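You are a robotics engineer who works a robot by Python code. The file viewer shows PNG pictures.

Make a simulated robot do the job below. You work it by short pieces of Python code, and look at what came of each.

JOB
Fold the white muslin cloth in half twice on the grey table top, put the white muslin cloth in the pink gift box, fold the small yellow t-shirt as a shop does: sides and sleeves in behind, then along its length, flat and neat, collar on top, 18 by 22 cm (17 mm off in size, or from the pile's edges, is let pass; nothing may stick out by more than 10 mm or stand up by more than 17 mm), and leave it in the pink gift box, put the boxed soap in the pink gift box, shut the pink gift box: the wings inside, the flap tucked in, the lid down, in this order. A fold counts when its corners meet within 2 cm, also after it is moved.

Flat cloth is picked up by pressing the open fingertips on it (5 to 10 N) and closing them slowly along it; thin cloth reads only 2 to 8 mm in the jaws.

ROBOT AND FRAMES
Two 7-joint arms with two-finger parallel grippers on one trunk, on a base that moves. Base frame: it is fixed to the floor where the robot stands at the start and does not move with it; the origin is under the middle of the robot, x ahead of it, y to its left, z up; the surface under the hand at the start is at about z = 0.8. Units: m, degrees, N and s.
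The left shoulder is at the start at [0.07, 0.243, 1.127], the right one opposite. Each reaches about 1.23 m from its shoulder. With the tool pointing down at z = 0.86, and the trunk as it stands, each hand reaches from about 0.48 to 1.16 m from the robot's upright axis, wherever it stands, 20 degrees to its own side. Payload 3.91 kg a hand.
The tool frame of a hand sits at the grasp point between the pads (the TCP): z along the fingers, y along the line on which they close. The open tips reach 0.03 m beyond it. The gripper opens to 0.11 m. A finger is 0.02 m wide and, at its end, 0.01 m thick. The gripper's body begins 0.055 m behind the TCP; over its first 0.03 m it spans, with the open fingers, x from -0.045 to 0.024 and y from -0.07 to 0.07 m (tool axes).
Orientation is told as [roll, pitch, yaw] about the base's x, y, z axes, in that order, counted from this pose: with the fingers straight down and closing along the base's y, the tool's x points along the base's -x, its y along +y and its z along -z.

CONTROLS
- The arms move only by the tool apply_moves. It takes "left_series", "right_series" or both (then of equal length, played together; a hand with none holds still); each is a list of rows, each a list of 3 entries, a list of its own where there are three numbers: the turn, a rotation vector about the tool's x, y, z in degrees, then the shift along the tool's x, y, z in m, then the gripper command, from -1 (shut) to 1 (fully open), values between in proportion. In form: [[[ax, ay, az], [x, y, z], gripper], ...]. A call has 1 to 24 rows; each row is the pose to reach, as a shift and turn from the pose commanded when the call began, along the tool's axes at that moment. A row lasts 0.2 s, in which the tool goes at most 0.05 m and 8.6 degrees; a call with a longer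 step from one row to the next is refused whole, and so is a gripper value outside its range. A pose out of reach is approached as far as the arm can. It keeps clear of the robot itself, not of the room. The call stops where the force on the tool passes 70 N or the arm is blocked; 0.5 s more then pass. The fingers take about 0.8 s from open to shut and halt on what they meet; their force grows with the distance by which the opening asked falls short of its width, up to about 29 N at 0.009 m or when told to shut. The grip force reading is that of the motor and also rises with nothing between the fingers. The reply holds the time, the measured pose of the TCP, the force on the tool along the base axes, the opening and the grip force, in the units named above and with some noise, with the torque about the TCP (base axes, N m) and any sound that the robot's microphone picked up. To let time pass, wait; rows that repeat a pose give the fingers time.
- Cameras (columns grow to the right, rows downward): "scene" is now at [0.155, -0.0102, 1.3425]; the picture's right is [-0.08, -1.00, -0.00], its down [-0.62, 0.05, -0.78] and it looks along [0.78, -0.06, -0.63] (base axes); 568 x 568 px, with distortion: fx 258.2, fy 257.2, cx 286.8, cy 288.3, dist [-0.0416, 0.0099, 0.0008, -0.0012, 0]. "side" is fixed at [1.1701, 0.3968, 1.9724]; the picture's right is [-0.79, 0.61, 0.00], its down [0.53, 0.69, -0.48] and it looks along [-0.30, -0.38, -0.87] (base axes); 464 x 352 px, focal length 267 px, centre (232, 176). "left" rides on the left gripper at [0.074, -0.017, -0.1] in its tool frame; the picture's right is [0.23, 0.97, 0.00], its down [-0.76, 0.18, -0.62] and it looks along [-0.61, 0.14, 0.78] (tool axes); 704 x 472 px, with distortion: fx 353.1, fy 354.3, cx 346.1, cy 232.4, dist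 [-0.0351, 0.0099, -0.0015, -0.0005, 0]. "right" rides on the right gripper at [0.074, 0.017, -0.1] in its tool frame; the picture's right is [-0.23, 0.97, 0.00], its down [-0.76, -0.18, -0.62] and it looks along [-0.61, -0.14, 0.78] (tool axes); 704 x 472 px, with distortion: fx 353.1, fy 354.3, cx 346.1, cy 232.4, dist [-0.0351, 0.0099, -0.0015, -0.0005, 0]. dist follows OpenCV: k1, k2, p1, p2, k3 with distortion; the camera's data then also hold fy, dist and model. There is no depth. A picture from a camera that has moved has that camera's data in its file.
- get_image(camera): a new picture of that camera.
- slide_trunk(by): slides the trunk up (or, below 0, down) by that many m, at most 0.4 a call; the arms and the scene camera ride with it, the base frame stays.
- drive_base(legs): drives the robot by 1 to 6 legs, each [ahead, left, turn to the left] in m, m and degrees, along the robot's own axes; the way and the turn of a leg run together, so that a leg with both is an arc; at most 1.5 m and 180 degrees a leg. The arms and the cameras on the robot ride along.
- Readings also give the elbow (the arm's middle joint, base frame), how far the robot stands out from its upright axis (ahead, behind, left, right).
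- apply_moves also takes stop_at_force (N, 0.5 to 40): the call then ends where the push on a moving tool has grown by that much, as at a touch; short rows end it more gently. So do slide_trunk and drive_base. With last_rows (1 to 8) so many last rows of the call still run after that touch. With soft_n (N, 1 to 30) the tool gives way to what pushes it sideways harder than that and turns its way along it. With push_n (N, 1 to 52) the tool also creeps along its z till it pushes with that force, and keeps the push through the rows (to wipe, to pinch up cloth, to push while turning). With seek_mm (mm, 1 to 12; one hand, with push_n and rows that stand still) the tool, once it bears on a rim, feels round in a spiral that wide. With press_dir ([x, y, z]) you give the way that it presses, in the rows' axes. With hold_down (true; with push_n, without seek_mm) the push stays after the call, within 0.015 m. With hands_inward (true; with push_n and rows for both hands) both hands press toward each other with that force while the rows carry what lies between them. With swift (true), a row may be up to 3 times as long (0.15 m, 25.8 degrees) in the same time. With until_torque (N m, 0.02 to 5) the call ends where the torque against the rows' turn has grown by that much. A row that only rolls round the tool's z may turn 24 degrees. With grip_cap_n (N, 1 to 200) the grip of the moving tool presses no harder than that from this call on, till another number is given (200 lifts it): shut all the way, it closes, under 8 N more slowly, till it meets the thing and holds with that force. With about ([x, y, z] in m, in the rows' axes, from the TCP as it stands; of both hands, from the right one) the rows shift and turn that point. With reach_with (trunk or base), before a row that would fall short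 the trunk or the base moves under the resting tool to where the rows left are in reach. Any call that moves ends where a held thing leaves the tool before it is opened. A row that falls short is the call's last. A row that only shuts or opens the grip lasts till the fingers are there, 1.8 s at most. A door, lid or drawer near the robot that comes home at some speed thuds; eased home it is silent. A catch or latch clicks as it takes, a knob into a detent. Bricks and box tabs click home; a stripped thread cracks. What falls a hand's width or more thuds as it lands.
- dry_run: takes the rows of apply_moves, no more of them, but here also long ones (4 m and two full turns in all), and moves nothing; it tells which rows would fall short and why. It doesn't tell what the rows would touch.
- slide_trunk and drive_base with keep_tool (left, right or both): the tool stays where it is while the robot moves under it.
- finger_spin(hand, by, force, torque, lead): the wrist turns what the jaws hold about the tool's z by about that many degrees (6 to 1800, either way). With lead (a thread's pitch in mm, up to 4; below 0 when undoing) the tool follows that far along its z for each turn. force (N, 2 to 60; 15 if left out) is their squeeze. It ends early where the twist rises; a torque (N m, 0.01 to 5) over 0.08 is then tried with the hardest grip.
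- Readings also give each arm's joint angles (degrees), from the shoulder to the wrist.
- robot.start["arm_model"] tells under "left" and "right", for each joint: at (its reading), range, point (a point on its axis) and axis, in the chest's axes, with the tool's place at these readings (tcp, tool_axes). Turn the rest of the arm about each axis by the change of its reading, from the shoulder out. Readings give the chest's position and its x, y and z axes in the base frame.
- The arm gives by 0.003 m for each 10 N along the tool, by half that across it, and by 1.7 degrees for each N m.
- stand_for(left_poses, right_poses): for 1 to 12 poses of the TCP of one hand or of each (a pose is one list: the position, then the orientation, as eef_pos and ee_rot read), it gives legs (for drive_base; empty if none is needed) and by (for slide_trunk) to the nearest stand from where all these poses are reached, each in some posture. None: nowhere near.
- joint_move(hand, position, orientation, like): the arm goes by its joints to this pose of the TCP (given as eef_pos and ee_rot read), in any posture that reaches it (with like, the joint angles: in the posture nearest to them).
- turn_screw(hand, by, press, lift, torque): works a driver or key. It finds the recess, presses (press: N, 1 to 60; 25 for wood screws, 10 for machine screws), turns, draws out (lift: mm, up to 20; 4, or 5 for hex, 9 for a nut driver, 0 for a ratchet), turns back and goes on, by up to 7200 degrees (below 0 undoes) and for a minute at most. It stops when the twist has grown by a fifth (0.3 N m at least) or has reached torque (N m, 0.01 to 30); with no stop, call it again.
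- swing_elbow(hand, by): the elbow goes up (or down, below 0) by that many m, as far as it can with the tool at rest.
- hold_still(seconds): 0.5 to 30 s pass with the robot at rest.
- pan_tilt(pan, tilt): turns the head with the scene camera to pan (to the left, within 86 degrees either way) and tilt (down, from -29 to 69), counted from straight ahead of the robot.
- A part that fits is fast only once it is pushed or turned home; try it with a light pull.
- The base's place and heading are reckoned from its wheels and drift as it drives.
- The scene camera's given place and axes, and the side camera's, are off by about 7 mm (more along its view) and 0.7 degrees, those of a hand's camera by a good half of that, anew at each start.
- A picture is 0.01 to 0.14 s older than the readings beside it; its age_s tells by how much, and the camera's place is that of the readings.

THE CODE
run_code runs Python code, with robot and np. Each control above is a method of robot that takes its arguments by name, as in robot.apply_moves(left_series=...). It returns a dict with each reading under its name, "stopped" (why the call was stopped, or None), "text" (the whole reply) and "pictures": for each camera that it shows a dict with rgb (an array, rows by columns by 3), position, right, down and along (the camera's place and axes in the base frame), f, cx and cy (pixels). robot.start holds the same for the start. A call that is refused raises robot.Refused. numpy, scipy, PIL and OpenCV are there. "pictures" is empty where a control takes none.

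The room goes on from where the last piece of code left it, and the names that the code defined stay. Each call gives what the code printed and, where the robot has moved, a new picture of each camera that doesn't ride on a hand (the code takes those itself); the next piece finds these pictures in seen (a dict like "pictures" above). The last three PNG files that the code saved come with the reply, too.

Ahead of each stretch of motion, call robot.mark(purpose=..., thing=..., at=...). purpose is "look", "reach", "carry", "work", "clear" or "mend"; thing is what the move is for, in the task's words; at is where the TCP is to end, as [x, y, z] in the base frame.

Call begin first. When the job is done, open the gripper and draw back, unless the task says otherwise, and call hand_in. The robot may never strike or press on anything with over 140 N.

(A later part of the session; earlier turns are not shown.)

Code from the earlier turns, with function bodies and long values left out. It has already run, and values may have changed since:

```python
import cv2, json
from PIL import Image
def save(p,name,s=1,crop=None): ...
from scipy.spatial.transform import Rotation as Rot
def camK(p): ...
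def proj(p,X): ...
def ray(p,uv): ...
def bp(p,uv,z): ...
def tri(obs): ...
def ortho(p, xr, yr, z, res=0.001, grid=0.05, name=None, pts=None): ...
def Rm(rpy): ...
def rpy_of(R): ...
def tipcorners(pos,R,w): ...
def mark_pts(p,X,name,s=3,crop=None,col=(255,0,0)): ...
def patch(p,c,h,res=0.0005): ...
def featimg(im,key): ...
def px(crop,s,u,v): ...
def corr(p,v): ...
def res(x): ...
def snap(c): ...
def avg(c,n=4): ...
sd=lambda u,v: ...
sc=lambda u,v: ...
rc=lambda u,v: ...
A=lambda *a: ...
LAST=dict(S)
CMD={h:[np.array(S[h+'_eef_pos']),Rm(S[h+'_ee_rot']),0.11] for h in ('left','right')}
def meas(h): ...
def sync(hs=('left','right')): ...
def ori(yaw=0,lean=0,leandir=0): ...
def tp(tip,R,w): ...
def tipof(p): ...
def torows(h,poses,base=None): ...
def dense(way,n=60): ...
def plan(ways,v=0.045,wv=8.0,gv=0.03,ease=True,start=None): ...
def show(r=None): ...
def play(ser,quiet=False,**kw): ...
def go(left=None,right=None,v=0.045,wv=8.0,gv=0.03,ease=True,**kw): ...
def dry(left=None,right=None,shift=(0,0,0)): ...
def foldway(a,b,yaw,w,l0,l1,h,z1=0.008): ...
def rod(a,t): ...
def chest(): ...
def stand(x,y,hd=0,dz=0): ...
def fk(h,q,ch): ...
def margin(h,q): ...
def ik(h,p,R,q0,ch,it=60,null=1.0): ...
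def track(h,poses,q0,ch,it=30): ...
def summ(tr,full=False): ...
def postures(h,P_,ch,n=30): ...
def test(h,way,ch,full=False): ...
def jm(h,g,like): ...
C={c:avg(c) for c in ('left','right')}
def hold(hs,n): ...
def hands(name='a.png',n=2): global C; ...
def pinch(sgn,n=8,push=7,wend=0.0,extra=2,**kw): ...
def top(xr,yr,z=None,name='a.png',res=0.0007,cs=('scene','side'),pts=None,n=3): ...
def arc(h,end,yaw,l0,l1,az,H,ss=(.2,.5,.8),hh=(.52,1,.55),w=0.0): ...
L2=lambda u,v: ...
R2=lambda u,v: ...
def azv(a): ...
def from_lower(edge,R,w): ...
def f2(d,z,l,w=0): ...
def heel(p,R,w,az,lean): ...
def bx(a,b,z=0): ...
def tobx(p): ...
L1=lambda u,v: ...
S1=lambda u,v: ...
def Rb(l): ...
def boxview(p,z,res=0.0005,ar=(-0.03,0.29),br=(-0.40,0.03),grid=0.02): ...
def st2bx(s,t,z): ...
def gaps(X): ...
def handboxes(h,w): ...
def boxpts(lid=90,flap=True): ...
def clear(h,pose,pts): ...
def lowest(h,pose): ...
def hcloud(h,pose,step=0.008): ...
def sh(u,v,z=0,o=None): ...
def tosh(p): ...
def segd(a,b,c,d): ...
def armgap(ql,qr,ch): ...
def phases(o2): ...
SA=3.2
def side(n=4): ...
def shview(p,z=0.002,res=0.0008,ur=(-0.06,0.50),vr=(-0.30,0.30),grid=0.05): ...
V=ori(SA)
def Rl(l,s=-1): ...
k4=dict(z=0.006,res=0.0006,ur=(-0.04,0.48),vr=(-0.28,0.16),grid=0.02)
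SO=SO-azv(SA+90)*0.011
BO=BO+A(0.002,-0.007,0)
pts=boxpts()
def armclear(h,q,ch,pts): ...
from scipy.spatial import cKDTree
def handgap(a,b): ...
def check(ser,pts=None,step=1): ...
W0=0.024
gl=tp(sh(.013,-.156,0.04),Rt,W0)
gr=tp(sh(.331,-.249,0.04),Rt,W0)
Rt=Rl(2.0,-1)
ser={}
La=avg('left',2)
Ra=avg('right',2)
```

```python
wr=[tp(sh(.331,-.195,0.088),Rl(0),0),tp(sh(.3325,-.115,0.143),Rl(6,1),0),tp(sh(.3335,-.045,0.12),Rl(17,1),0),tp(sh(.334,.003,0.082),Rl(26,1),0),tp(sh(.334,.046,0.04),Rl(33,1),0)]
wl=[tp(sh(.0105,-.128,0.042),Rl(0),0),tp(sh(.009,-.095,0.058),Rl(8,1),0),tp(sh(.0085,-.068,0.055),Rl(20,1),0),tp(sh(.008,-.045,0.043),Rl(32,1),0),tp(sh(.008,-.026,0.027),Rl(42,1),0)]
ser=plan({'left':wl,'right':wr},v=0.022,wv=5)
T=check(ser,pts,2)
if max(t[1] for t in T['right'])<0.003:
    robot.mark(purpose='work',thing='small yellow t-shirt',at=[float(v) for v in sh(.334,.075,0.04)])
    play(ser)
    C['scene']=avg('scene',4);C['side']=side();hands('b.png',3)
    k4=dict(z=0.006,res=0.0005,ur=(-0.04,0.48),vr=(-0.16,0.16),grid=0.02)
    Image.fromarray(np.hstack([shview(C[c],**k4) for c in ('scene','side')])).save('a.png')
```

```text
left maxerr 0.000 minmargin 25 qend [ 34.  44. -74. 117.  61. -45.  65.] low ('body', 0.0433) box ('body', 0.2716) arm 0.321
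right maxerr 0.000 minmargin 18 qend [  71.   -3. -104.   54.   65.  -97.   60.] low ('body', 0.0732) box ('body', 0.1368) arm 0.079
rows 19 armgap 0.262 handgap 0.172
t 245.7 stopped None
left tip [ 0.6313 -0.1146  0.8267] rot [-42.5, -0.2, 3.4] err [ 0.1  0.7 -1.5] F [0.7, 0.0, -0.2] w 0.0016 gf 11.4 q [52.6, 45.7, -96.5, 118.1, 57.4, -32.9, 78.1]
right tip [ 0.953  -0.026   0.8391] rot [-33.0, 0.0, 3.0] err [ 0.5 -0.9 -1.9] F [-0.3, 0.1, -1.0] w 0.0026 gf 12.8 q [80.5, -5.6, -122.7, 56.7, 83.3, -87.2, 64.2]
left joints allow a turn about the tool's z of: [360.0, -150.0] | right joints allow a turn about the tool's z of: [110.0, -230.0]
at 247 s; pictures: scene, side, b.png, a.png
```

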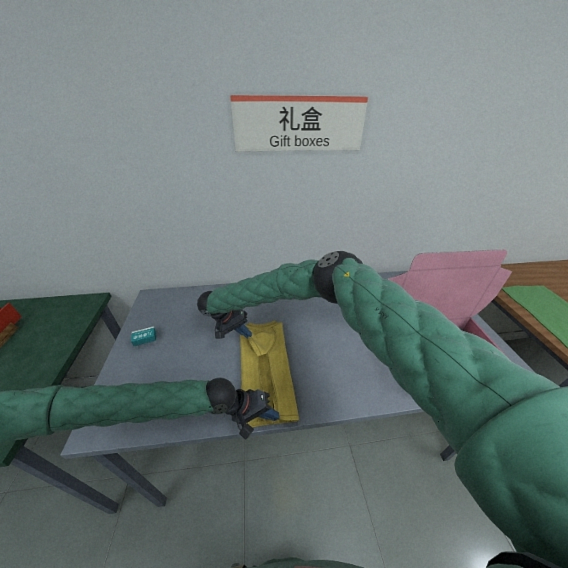

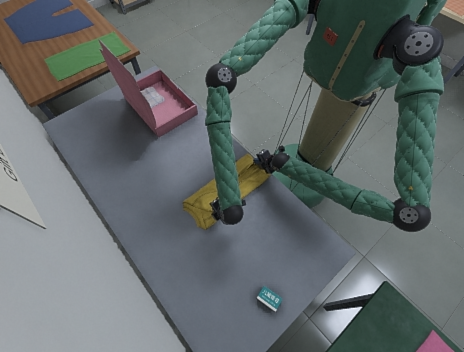

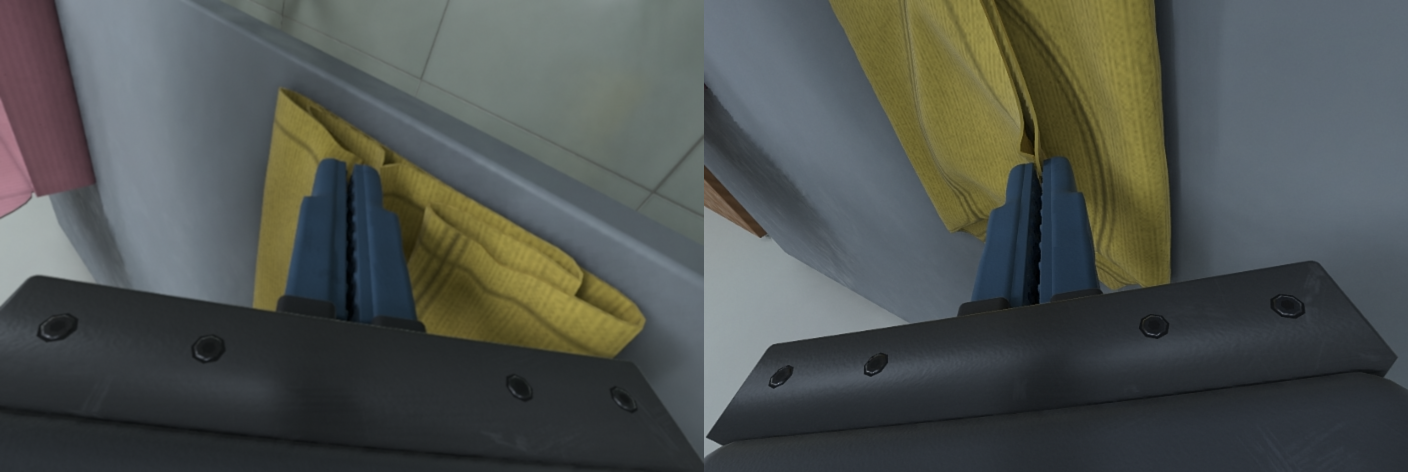

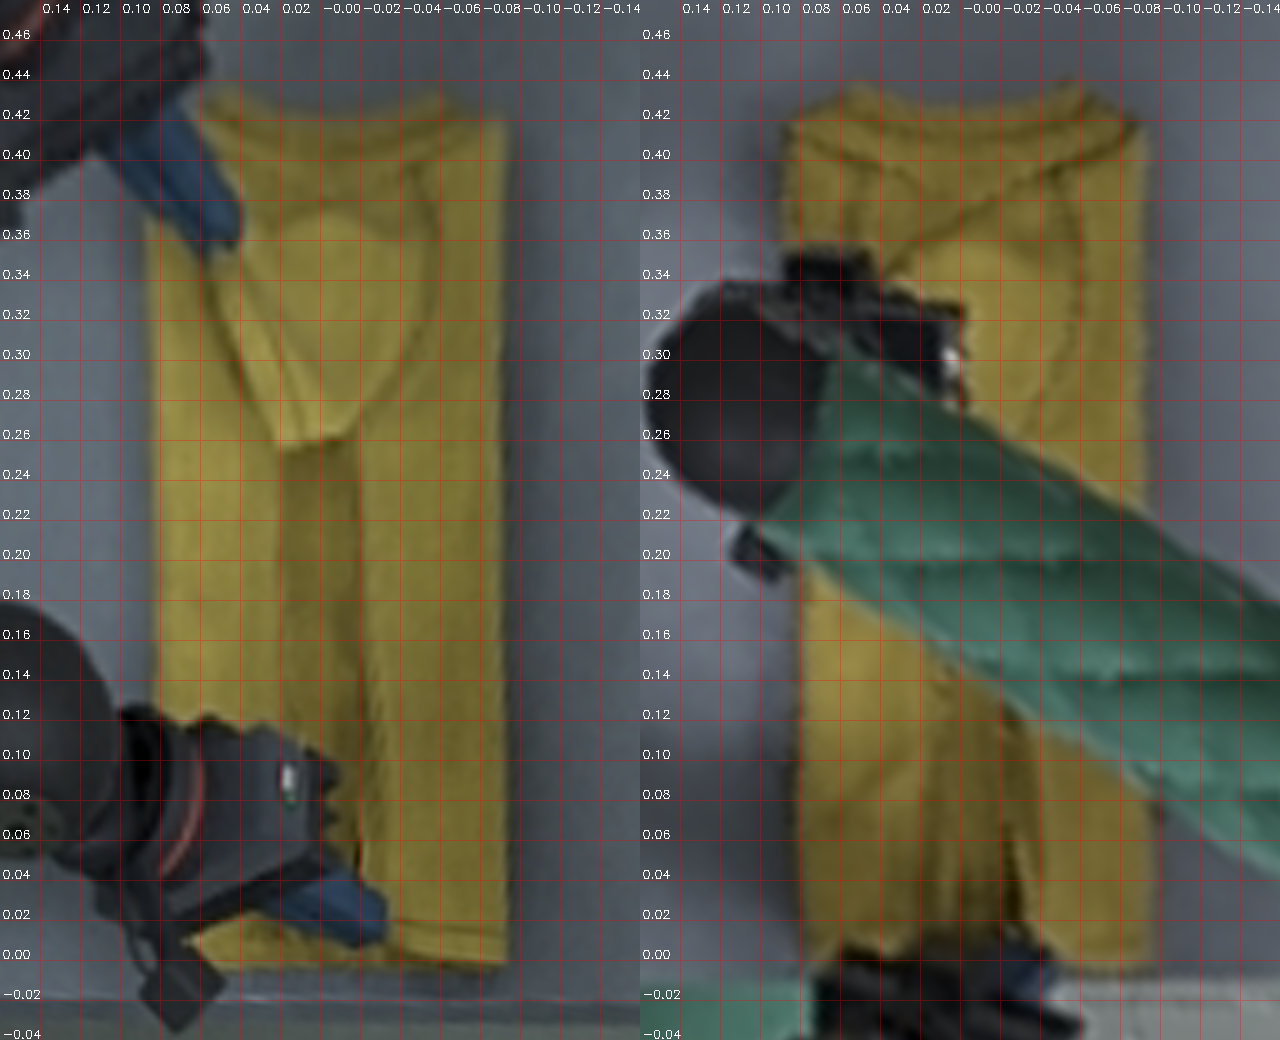

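```python
sync()
RL,RR=Rl(46,1),Rl(38,1)
el=sh(.008,-.019,0.017);er=sh(.334,.052,0.02)
go(left=[tp(el,RL,0)],right=[tp(er,RR,0)],v=0.012,quiet=True)
robot.mark(purpose='clear',thing='small yellow t-shirt',at=[float(v) for v in sh(.33,.10,0.09)])
w=0.016
go(left=[tp(from_lower(el,RL,w),RL,w)],right=[tp(from_lower(er,RR,w),RR,w)],gv=0.007,ease=False,quiet=True)
La=avg('left',2);Ra=avg('right',2)
dn=azv(SA+90)
go(left=[tp(from_lower(el+dn*0.022+A(0,0,0.006),RL,w),RL,w),tp(from_lower(el+dn*0.06+A(0,0,0.05),RL,w),Rl(32,1),w)],
   right=[tp(from_lower(er+dn*0.025+A(0,0,0.003),RR,w),RR,w),tp(from_lower(er+dn*0.05+A(0,0,0.05),RR,w),Rl(25,1),w)],v=0.018)
C['scene']=avg('scene',4);C['side']=side();hands('b.png',3)
Image.fromarray(np.hstack([shview(C[c],**k4) for c in ('scene','side')])).save('a.png')
```

```text
t 251.9 stopped None
left tip [ 0.6279 -0.0547  0.8736] rot [-32.0, -0.1, 3.1] err [ 0.3 -0.8 -0.2] F [0.4, 0.0, -0.5] w 0.016 gf 0.0 q [59.1, 50.6, -97.6, 124.8, 59.3, -45.1, 81.0]
right tip [0.9497 0.026  0.8767] rot [-25.1, 0.1, 3.3] err [-0.   1.5  0.8] F [0.0, -0.1, -0.8] w 0.016 gf 0.0 q [80.6, -4.6, -114.4, 58.9, 82.0, -87.0, 64.1]
left joints allow a turn about the tool's z of: [300.0, -100.0] | right joints allow a turn about the tool's z of: [110.0, -230.0]
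at 252 s; pictures: scene, side, b.png, a.png
```

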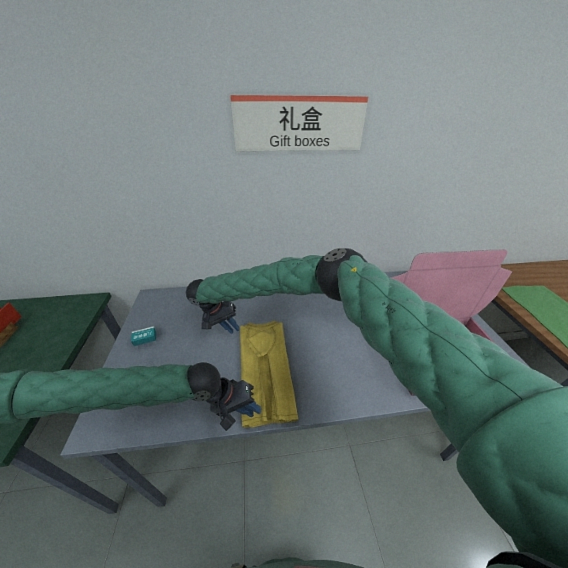

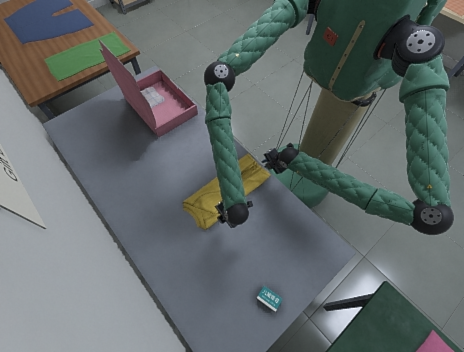

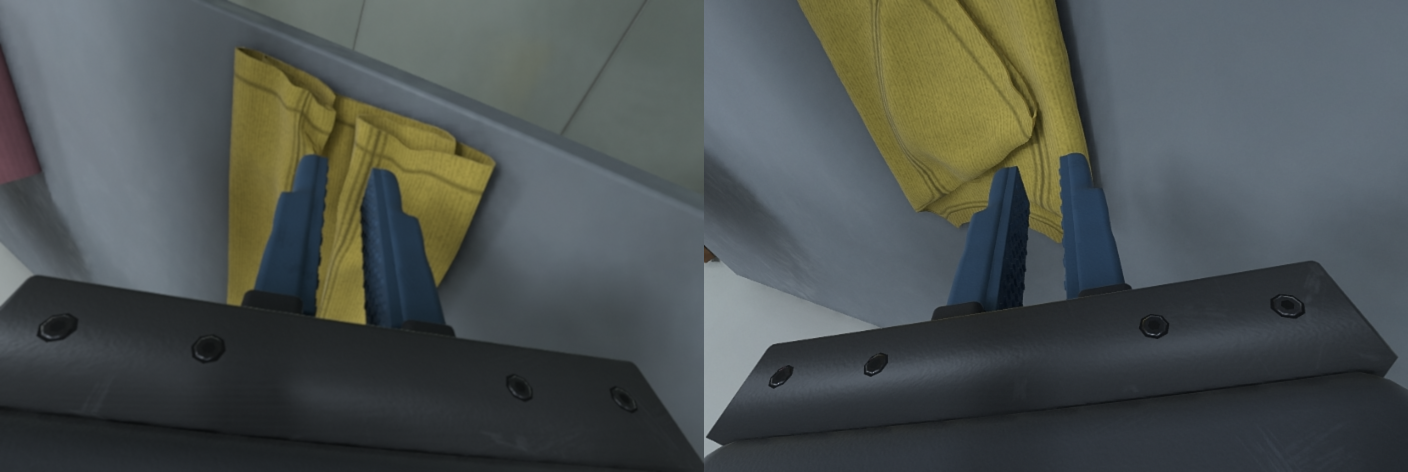

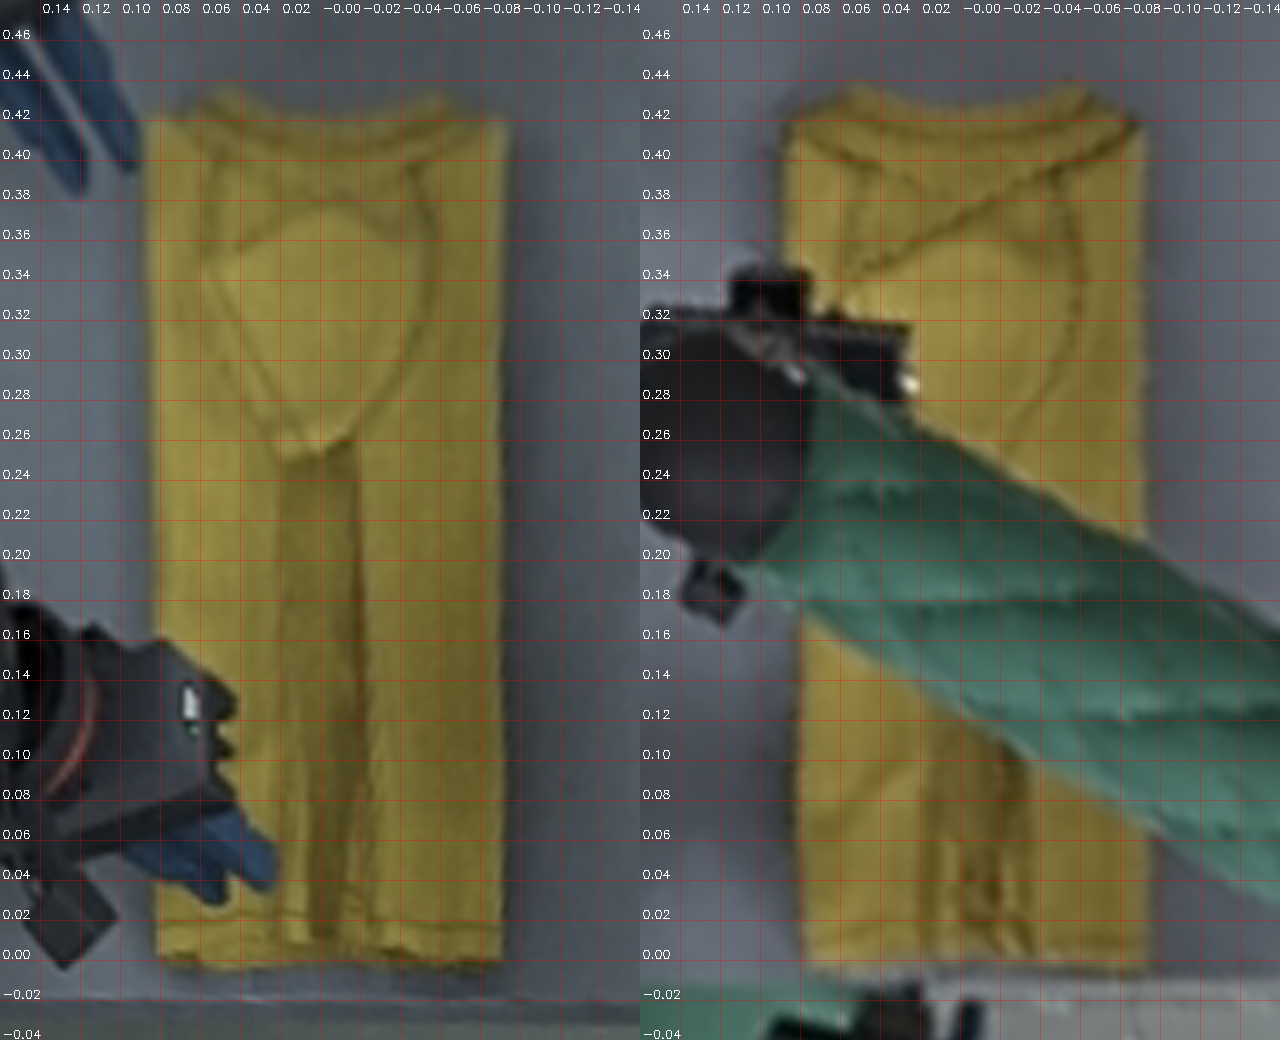

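```python
from scipy.ndimage import uniform_filter, gaussian_filter, median_filter
def hpimg(p):
    g=p['rgb'].astype(np.float32);y=(g[...,0]+g[...,1])/2
    m=((g[...,2]<0.72*g[...,1])&(g[...,0]>0.85*g[...,1])).astype(np.float32)
    l=np.log(y+5);hp=gaussian_filter(l,0.6)-gaussian_filter(l*m,3)/np.maximum(gaussian_filter(m,3),1e-3)
    return hp*m,m
def sweep(pics,frame,ur,vr,zs=np.arange(0,0.036,0.001),res=0.0005,win=17):
    us=np.arange(ur[1],ur[0],-res);vs=np.arange(vr[1],vr[0],-res);U,V_=np.meshgrid(us,vs,indexing='ij')
    o=frame(0,0,0);eu=frame(1,0,0)-o;ev=frame(0,1,0)-o
    base=o+U[...,None]*eu+V_[...,None]*ev;H=[hpimg(p) for p in pics];sc=[]
    for z in zs:
        W=[]
        for p,(hp,m) in zip(pics,H):
            uv=proj(p,base+A(0,0,z)).astype(np.float32)
            a=cv2.remap(hp,uv[...,0],uv[...,1],cv2.INTER_LINEAR);mm=cv2.remap(m,uv[...,0],uv[...,1],cv2.INTER_LINEAR)
            W.append((a,uniform_filter(a*a,win)+1e-5,uniform_filter(mm,win)>0.6))
        s=np.zeros(U.shape);n=np.zeros(U.shape)
        for i in range(len(W)):
            for j in range(i):
                ok=W[i][2]&W[j][2];s+=ok*uniform_filter(W[i][0]*W[j][0],win)/np.sqrt(W[i][1]*W[j][1]);n+=ok
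        sc.append(np.where(n>0,s/np.maximum(n,1),-1))
    sc=gaussian_filter(np.array(sc),(0,3,3));best=sc.max(0);Z=zs[sc.argmax(0)];Z[best<0.35]=np.nan
    return Z,best,us,vs
def showZ(Z,us,vs,zmax=0.03,step=0.02):
    im=cv2.applyColorMap(np.clip(np.nan_to_num(Z)/zmax*255,0,255).astype(np.uint8),cv2.COLORMAP_JET)[...,::-1].copy();im[np.isnan(Z)]=0
    for u in np.arange(np.ceil(us[-1]/step)*step,us[0],step):
        i=np.abs(us-u).argmin();cv2.putText(im,'%.2f'%u,(0,i+4),0,0.35,(255,255,255),1)
        for v in np.arange(np.ceil(vs[-1]/step)*step,vs[0],step):
            j=np.abs(vs-v).argmin()
            if np.isfinite(Z[i,j]): cv2.putText(im,'%d'%round(Z[i,j]*1000),(j-7,i+4),0,0.4,(255,255,255),1)
    for v in np.arange(np.ceil(vs[-1]/step/2)*step*2,vs[0],step*2): cv2.putText(im,'%.2f'%v,(np.abs(vs-v).argmin()-14,10),0,0.35,(255,255,255),1)
    return im
PR=[avg('right',6)];PL=[avg('left',6)]
robot.mark(purpose='reach',thing='small yellow t-shirt',at=[float(v) for v in sh(.32,-.01,0.04)])
for gl,gr in ((tp(sh(.04,.025,0.07),Rl(16,1),0.028),tp(sh(.315,.055,0.075),Rl(12,1),0.03)),(tp(sh(.06,.0,0.05),V,0.034),tp(sh(.305,.005,0.06),V,0.04))):
    go(left=[gl],right=[gr],v=0.03,quiet=True);PR.append(avg('right',6));PL.append(avg('left',6))
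sync();show()
Z,b,us,vs=sweep(PR,sh,(0.22,0.45),(-0.11,0.11));Z2,b2,us2,vs2=sweep(PL,sh,(-0.02,0.21),(-0.11,0.11))
Image.fromarray(np.hstack([showZ(Z,us,vs),showZ(Z2,us2,vs2)[:Z.shape[0]]])).resize((1760,920)).save('a.png')
Image.fromarray(np.hstack([PL[-1]['rgb'],PR[-1]['rgb']])).save('b.png')
```

```text
t 255.9 stopped None
left tip [ 0.6813 -0.0862  0.8518] rot [0.1, 0.1, 3.2] err [0. 0. 0.] F [0.1, -0.4, 0.1] w 0.0338 gf 0.0 q [68.1, 32.6, -102.8, 114.6, 61.7, -76.6, 91.1]
right tip [ 0.9252 -0.0661  0.8621] rot [-0.1, 0.0, 3.4] err [0. 0. 0.] F [-0.5, -0.4, 0.0] w 0.04 gf 0.1 q [78.9, 16.4, -107.7, 79.6, 82.1, -67.6, 62.9]
left joints allow a turn about the tool's z of: [280.0, -120.0] | right joints allow a turn about the tool's z of: [110.0, -230.0]
at 256 s; pictures: scene, side, a.png, b.png
```

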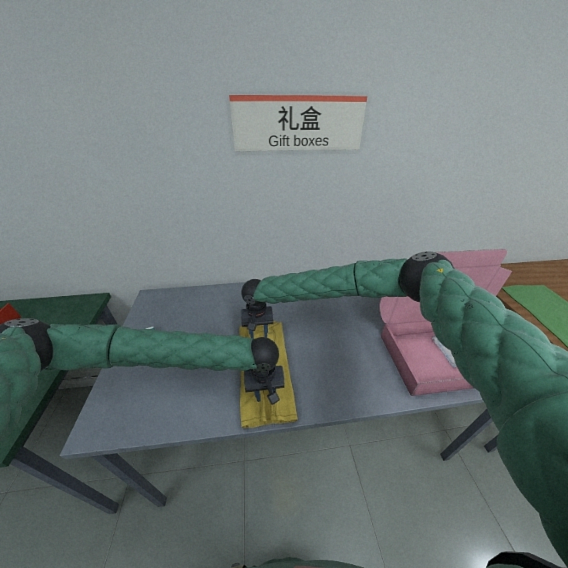

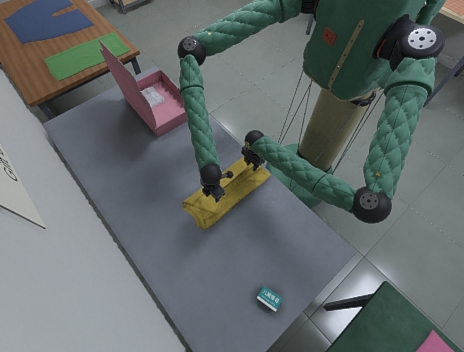

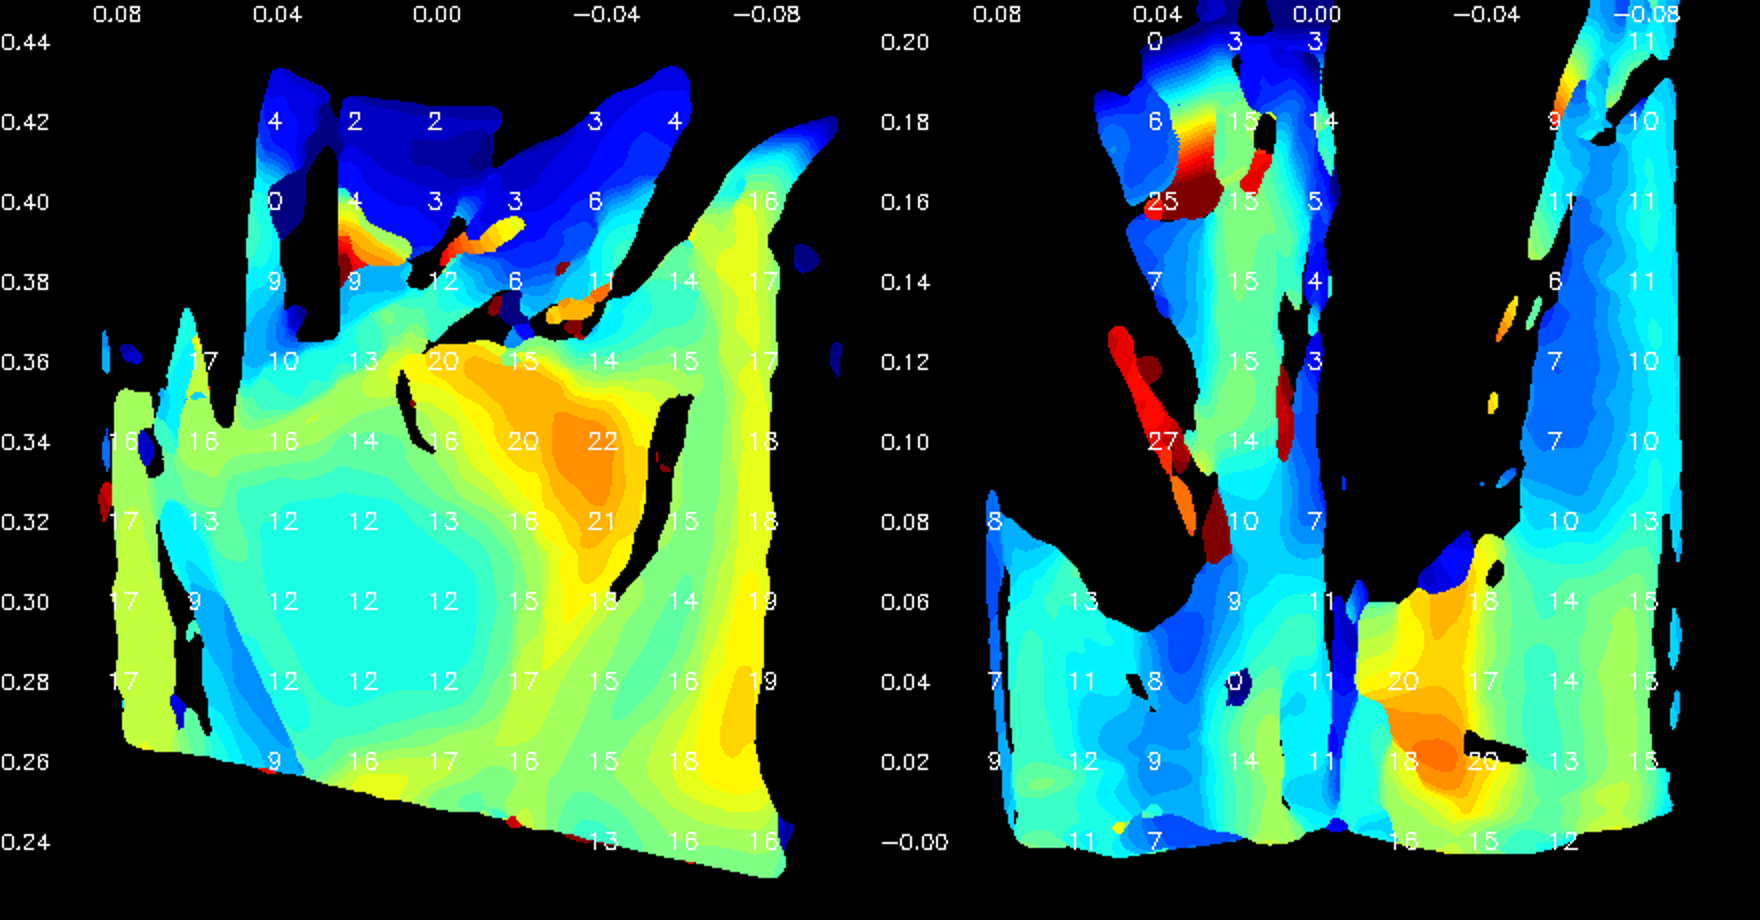

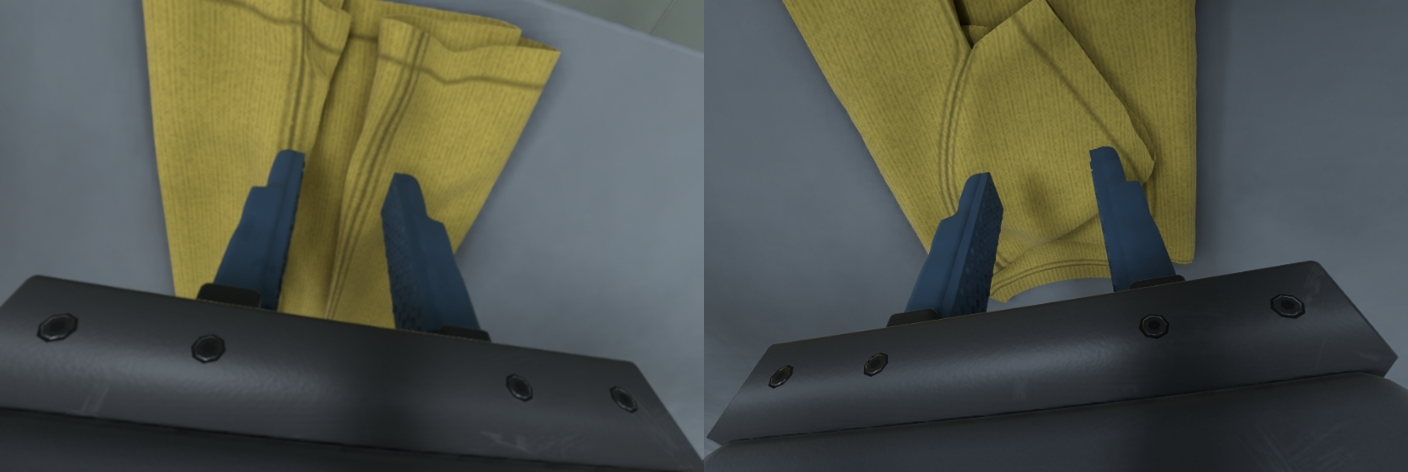

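```python
robot.mark(purpose='work',thing='small yellow t-shirt',at=[float(v) for v in sh(.335,-.058,0.035)])
go(left=[tp(sh(.032,-.045,0.04),V,0.046),tp(sh(.024,-.053,0.006),V,0.046)],right=[tp(sh(.328,-.05,0.045),V,0.042),tp(sh(.335,-.059,0.007),V,0.042)],v=0.022,quiet=True)
r=play(hold(['left','right'],9),push_n=14);sync()
PR=[];PL=[]
for gl,gr in ((tp(sh(.03,-.053,0.04),V,0.046),tp(sh(.325,-.059,0.045),V,0.042)),(tp(sh(.055,-.02,0.055),V,0.046),tp(sh(.30,-.025,0.06),V,0.042))):
    go(left=[gl],right=[gr],v=0.03,quiet=True);PR.append(avg('right',6));PL.append(avg('left',6))
sync()
Z,b,us,vs=sweep(PR,sh,(0.22,0.45),(-0.11,0.11));Z2,b2,us2,vs2=sweep(PL,sh,(-0.02,0.21),(-0.11,0.11))
Image.fromarray(np.hstack([showZ(Z,us,vs),showZ(Z2,us2,vs2)[:Z.shape[0]]])).resize((1760,920)).save('a.png')
Image.fromarray(np.hstack([PL[-1]['rgb'],PR[-1]['rgb']])).save('b.png')
```

```text
t 260.0 stopped None
left tip [ 0.6485 -0.1415  0.8042] rot [0.5, -0.1, 3.2] err [-0.  -0.5 -2.8] F [-0.3, 0.5, 13.7] w 0.046 gf 0.4 q [64.2, 26.0, -104.7, 110.9, 57.5, -76.2, 95.7]
right tip [ 0.9599 -0.1301  0.8057] rot [0.4, 0.4, 3.2] err [ 0.7 -0.4 -2.3] F [-2.7, -1.7, 14.0] w 0.0416 gf 0.0 q [75.1, 18.2, -107.8, 72.0, 82.7, -64.3, 54.2]
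left joints allow a turn about the tool's z of: [290.0, -140.0] | right joints allow a turn about the tool's z of: [120.0, -220.0]
at 263 s; pictures: scene, side, a.png, b.png
```

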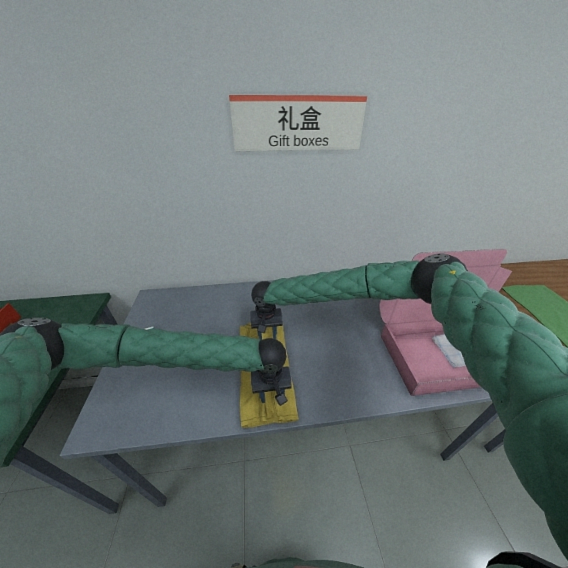

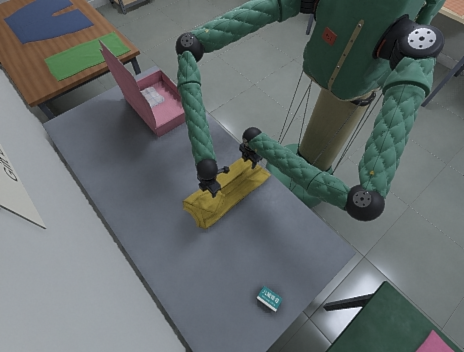

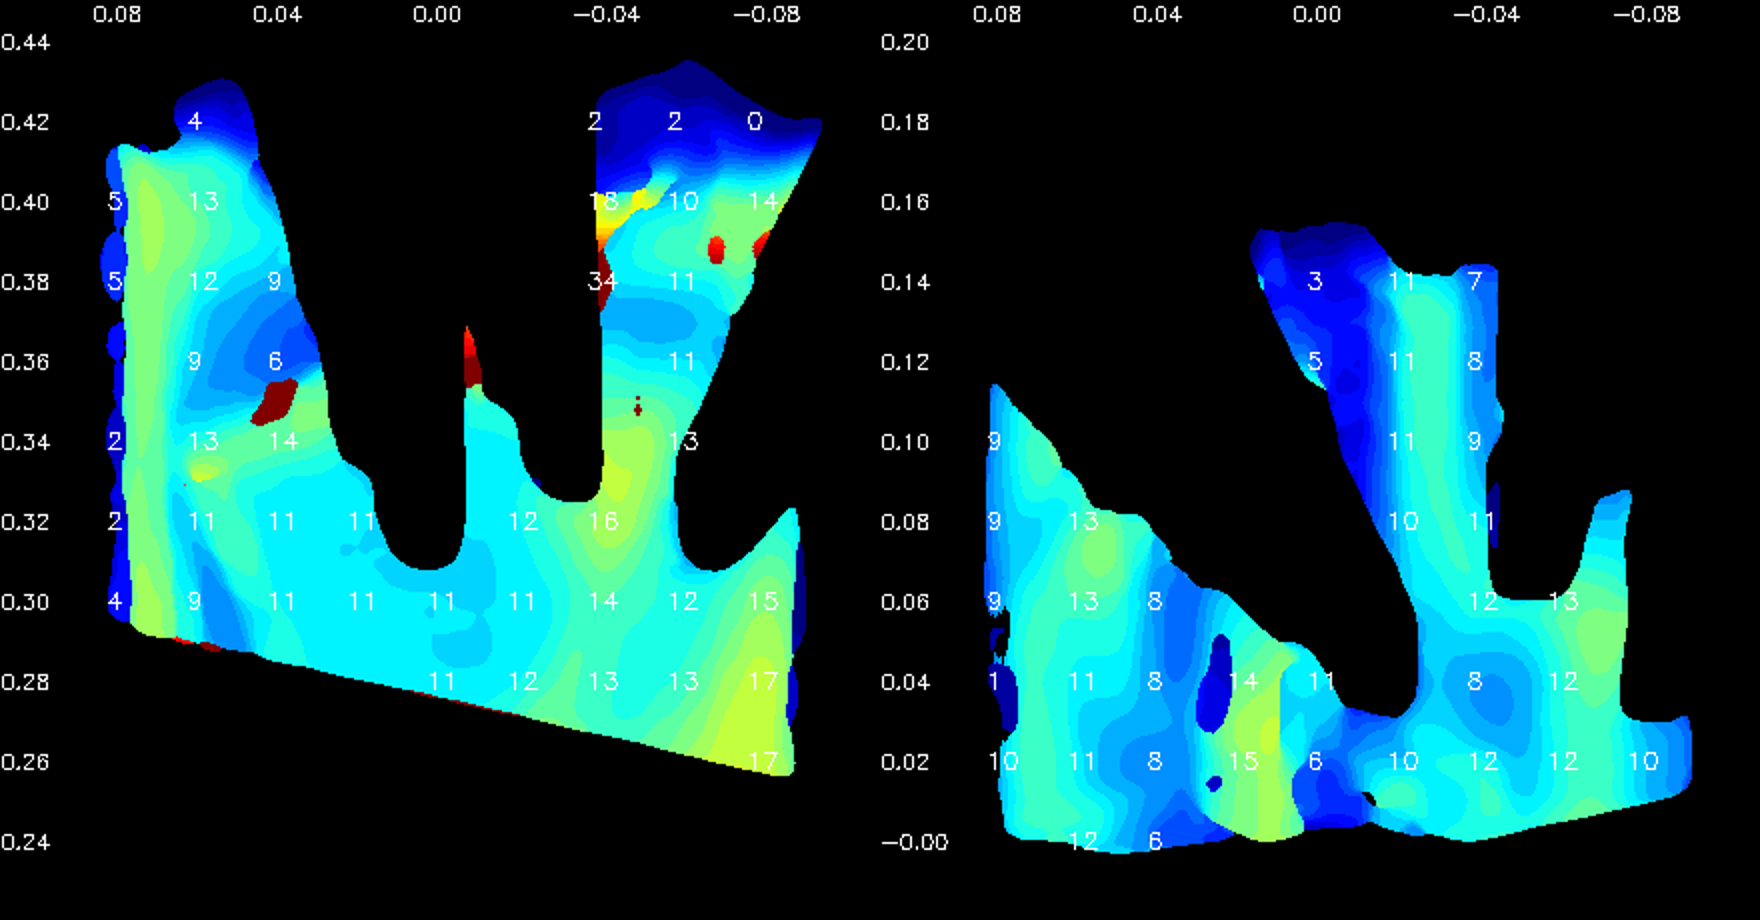

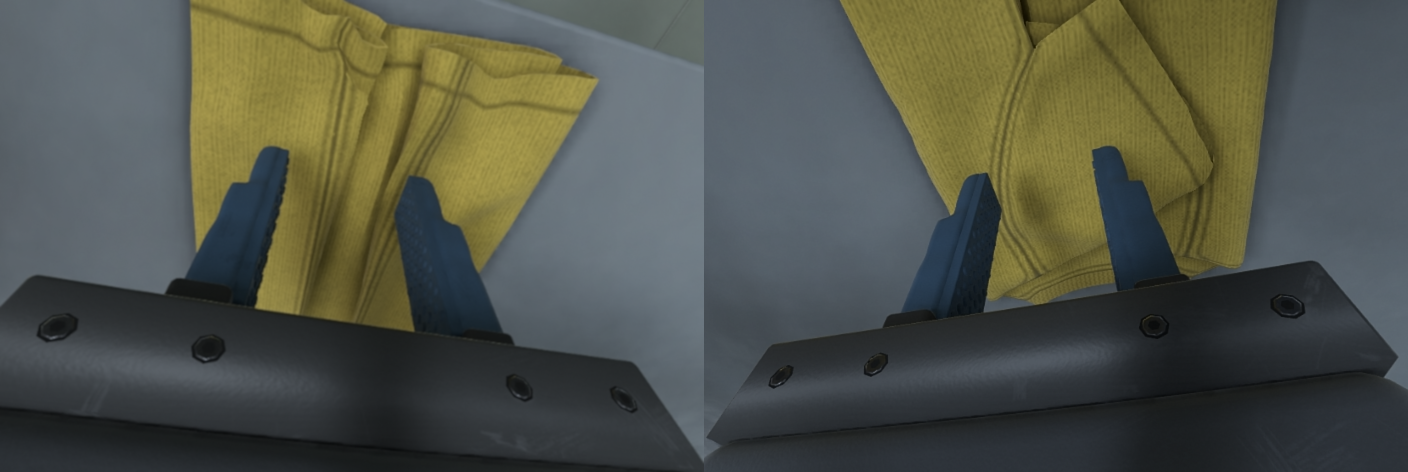

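```python
robot.mark(purpose='work',thing='small yellow t-shirt',at=[float(v) for v in sh(.0,-.004,0.035)])
go(left=[tp(sh(.052,-.006,0.03),V,0.036),tp(sh(.05,-.004,0.006),V,0.036)],v=0.022,quiet=True)
r=play(hold(['left'],3),push_n=7,quiet=True);sync(['left'])
t=tipof(CMD['left'])
go(left=[tp(t-azv(SA)*0.050,V,0.036)],v=0.012,push_n=6);sync(['left'])
t=tipof(CMD['left'])
SO=SO-azv(SA)*0.050
def Rh(h,l,sp=5):
    s=1 if h=='left' else -1
    return Rot.from_rotvec(azv(SA)*np.radians(-s*sp)).as_matrix()@ori(SA-90*s,l,SA+180) if l<0 or True else None
def Rh(h,l,sp=5):
    s=1 if h=='left' else -1
    R=ori(SA-90*s,l,SA+180)
    for sg in (1,-1):
        Q=R@Rot.from_euler('y',sg*sp,degrees=True).as_matrix()
        if -(Q[:,2]@azv(SA+90))*s>=0: return Q
print(Rh('left',55)[:,2],Rh('right',55)[:,2])
WH=0.04
gl=tp(sh(-.035,.058,0.012),Rh('left',55),WH);gr=tp(sh(-.035,-.066,0.012),Rh('right',55),WH)
ser=plan({'left':[tp(t+A(0,0.005,0.035),ori(SA-12),0.038),tp(sh(.0,.075,0.06),ori(SA-55,25,SA+165),WH),gl],'right':[tp(sh(.25,-.08,0.07),ori(SA+15),WH),tp(sh(.09,-.12,0.07),ori(SA+58,25,SA+200),WH),gr]},v=0.04)
T=check(ser,pts)
print(dry(ser['left'],ser['right']) if len(ser['left'])<=24 else 'long')
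C['scene']=avg('scene',4);C['side']=side()
Image.fromarray(np.hstack([shview(C[c],**k4) for c in ('scene','side')])).save('a.png')
```

```text
t 266.9 stopped None
left tip [ 0.6227 -0.0943  0.8048] rot [-0.1, -0.3, 3.2] err [ 0.2 -0.1  0.1] F [2.2, -0.4, 5.9] w 0.036 gf 0.2 q [62.6, 31.9, -104.6, 116.6, 54.3, -76.3, 95.9]
right tip [ 0.9219 -0.0982  0.8545] rot [-0.2, -0.3, 3.2] err [ 0.1  0.  -0.2] F [-0.4, -0.5, -0.1] w 0.042 gf 0.1 q [78.5, 19.3, -108.0, 81.5, 80.9, -66.9, 62.5]
left joints allow a turn about the tool's z of: [290.0, -150.0]
[ 0.8196277  -0.04146755 -0.5713938 ] [ 0.80989737  0.13257214 -0.5713938 ]
left maxerr 0.000 minmargin 8 qend [  2.  40. -70. 129. -39. -77.  -9.] low ('body', 0.002) box ('body', 0.4106) arm 0.455
right maxerr 0.000 minmargin 11 qend [  7.  41. -74. 129. -36. -73. -10.] low ('body', 0.002) box ('cam', 0.2895) arm 0.192
rows 17 armgap 0.129 handgap 0.044
every row is in reach
at 267 s; pictures: scene, side, a.png
```

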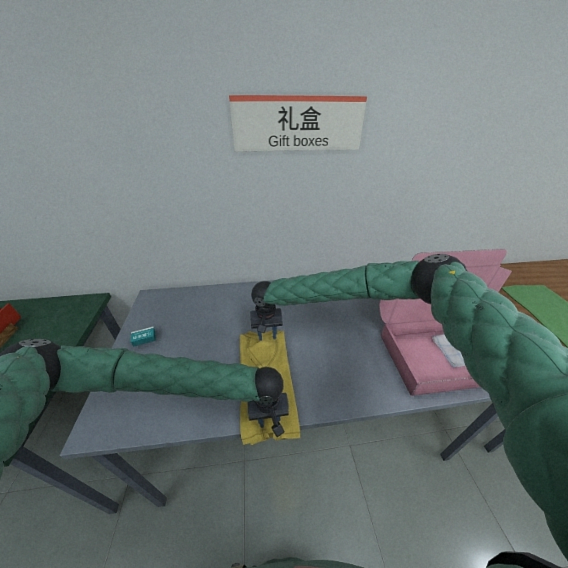

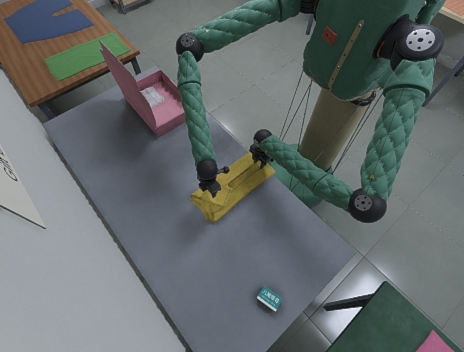

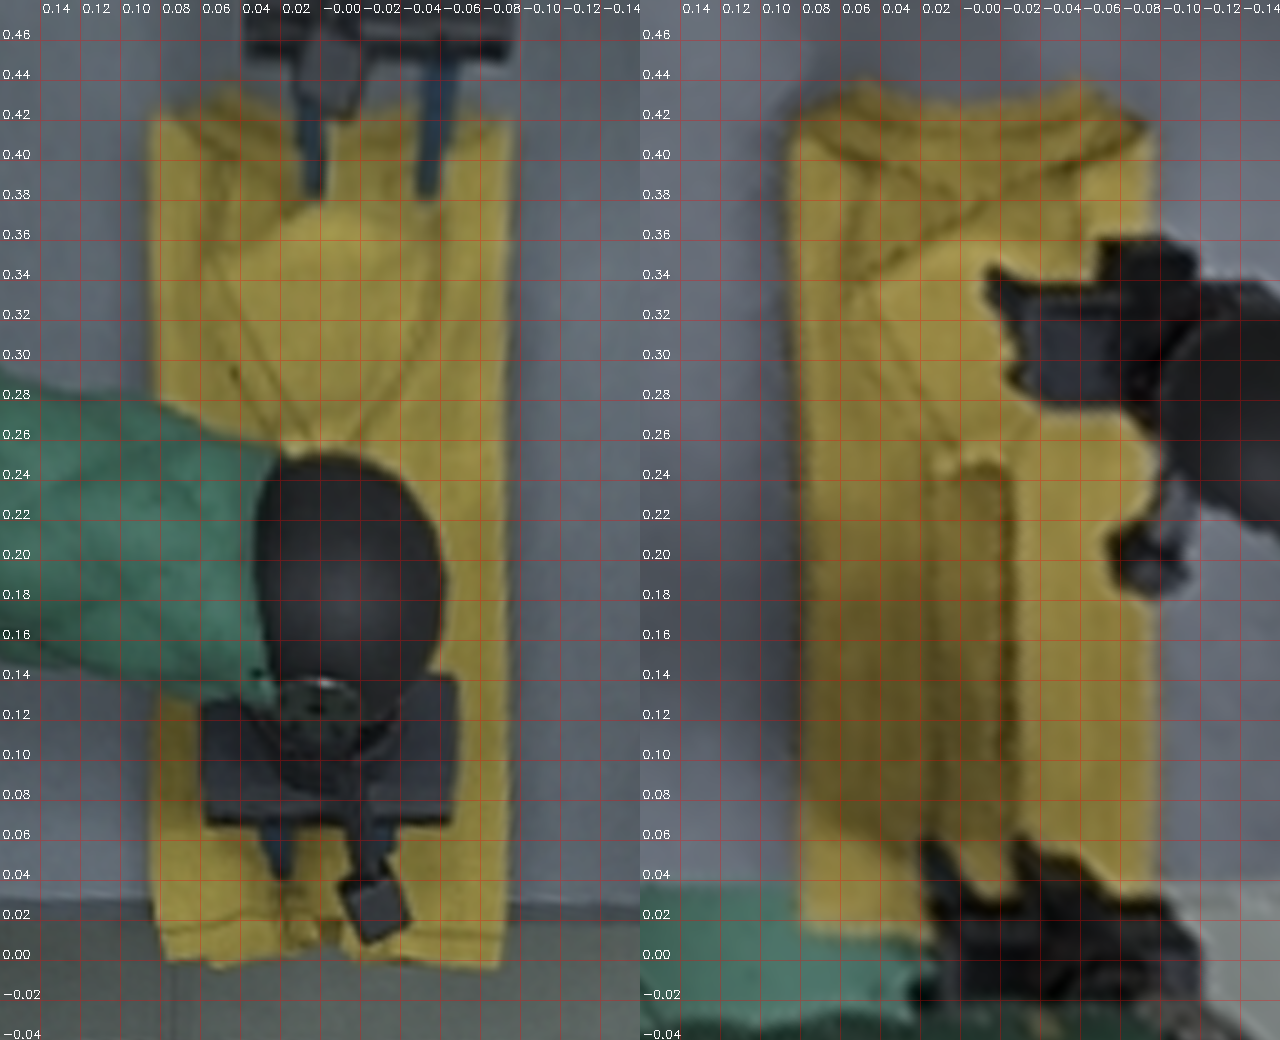

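```python
def foldway(L0):
    W={}
    for h,v in (('left',.057),('right',-.067)):
        W[h]=[tp(sh(u,v,z),Rh(h,l),0) for u,z,l in ((.024,.003,L0),(.045,.06,L0-14),(.10,.135,28),(.175,.178,6),(.25,.16,-10),(.325,.10,-23),(.378,.05,-32),(.39,.03,-36))]
    return W
for L0 in (60,68,75):
    WH=0.046
    pre={h:tp(from_lower(sh(-.03,v,-.01),Rh(h,L0),WH),Rh(h,L0),WH) for h,v in (('left',.057),('right',-.067))}
    ser=plan({'left':[tp(t+A(0,0.005,0.035),ori(SA-12),0.038),tp(sh(-.005,.075,0.065),ori(SA-55,30,SA+165),WH),pre['left']],'right':[tp(sh(.29,-.08,0.07),ori(SA+15),WH),tp(sh(.07,-.12,0.075),ori(SA+58,30,SA+200),WH),pre['right']]},v=0.04)
    T=check(ser,None,2);print(dry(ser['left'],ser['right']))
    W=foldway(L0)
    for h in W:
        tr=track(h,dense([pre[h]]+W[h],4),T[h][-1][0],chest());print('  fold',h,summ(tr),tr[0][3].round(2),tr[-1][0].round(0))
    print(dry([pre['left']]+W['left'],[pre['right']]+W['right']))
```

```text
left maxerr 0.000 minmargin 7 qend [ 12.  41. -81. 127. -42. -80.  -0.] low ('body', -0.0094) 
right maxerr 0.000 minmargin 10 qend [ 15.  42. -83. 126. -40. -74.  -2.] low ('body', -0.0094) 
rows 17 armgap 0.129 handgap 0.044
every row is in reach
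  fold left maxerr 0.000 minmargin 11 [0.24 0.46 0.96] [ 67.  15. -89.  45. 102. -97. -55.]
  fold right maxerr 0.000 minmargin 12 [ 0.26 -0.68  0.97] [  67.    5.  -90.   36.   99. -100.  -62.]
every row is in reach
left maxerr 0.000 minmargin 8 qend [  8.  40. -79. 124. -53. -78.   1.] low ('body', -0.0226) 
right maxerr 0.000 minmargin 11 qend [ 11.  41. -82. 124. -52. -72.   1.] low ('body', -0.0226) 
rows 17 armgap 0.129 handgap 0.044
every row is in reach
  fold left maxerr 0.000 minmargin 10 [0.21 0.45 0.96] [ 67.  15. -89.  45. 102. -97. -55.]
  fold right maxerr 0.000 minmargin 12 [ 0.24 -0.67  0.97] [  67.    5.  -90.   36.   99. -100.  -62.]
every row is in reach
left maxerr 0.000 minmargin 7 qend [  7.  40. -79. 123. -60. -78.   5.] low ('body', -0.026) 
right maxerr 0.000 minmargin 11 qend [ 11.  41. -82. 123. -58. -72.   5.] low ('body', -0.0256) 
rows 18 armgap 0.136 handgap 0.047
every row is in reach
  fold left maxerr 0.000 minmargin 10 [0.2  0.45 0.95] [ 67.  15. -89.  45. 102. -97. -55.]
  fold right maxerr 0.000 minmargin 12 [ 0.23 -0.67  0.96] [  67.    5.  -90.   36.   99. -100.  -62.]
right hand would fall short: row 1 (row 1: the arm would meet the other arm; short by 0.14 m and 39.0 degrees; another posture of the arm reaches the last pose; with reach_with the robot looks for a place from which the rows are in reach)
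at 267 s; pictures: scene, side
```

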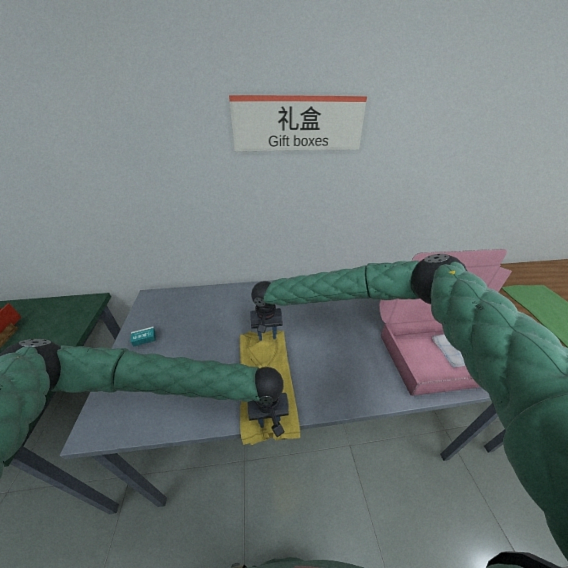

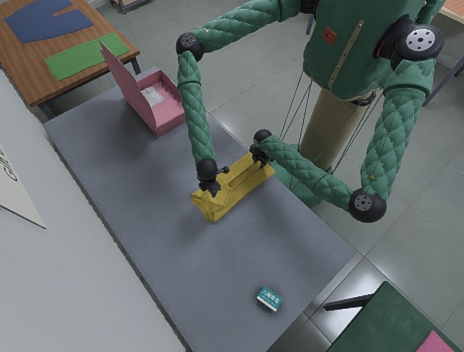

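```python
L0=68;WH=0.046
VH={'left':.057,'right':-.067}
pre={h:tp(from_lower(sh(-.025,v,-.016),Rh(h,L0),WH),Rh(h,L0),WH) for h,v in VH.items()}
ser=plan({'left':[tp(t+A(0,0.005,0.035),ori(SA-12),0.038),tp(sh(-.005,.075,0.065),ori(SA-55,30,SA+165),WH),pre['left']],'right':[tp(sh(.29,-.08,0.07),ori(SA+15),WH),tp(sh(.07,-.12,0.075),ori(SA+58,30,SA+200),WH),pre['right']]},v=0.04,wv=7)
for h in ser:
    print(h,[np.round(tosh(tipof(p)+(p[1][:,1] if p[1][2,1]<0 else -p[1][:,1])*p[2]/2)[[0,2]],3).tolist() for p in ser[h][-9:]])
robot.mark(purpose='reach',thing='small yellow t-shirt',at=[float(v) for v in sh(.0,.057,.015)])
play(ser);sync()
hands('a.png',3)
C['scene']=avg('scene',4);mark_pts(C['scene'],None,'b.png',5,(190,320,350,500))
```

```text
left [[-0.023, 0.055], [-0.025, 0.05], [-0.026, 0.044], [-0.027, 0.035], [-0.027, 0.025], [-0.027, 0.014], [-0.027, 0.002], [-0.026, -0.011], [-0.025, -0.016]]
right [[0.041, 0.065], [0.027, 0.06], [0.014, 0.051], [0.002, 0.041], [-0.008, 0.03], [-0.016, 0.017], [-0.022, 0.004], [-0.025, -0.01], [-0.025, -0.016]]
t 272.1 stopped None
left tip [ 0.5524 -0.0354  0.8049] rot [67.8, -1.8, -91.6] err [ 0.3  1.1 -1.3] F [1.0, 0.8, -0.3] w 0.0458 gf 0.0 q [48.3, 33.7, -124.7, 123.8, -37.3, -102.1, 26.5]
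right tip [ 0.5587 -0.161   0.8059] rot [-68.1, -2.0, 97.9] err [-0.3 -0.8 -0.4] F [-1.7, -0.2, -1.2] w 0.045 gf 0.0 q [47.5, 34.5, -122.7, 123.4, -40.1, -94.6, 22.6]
left joints allow a turn about the tool's z of: [220.0, -210.0] | right joints allow a turn about the tool's z of: [230.0, -210.0]
at 272 s; pictures: scene, side, a.png, b.png
```

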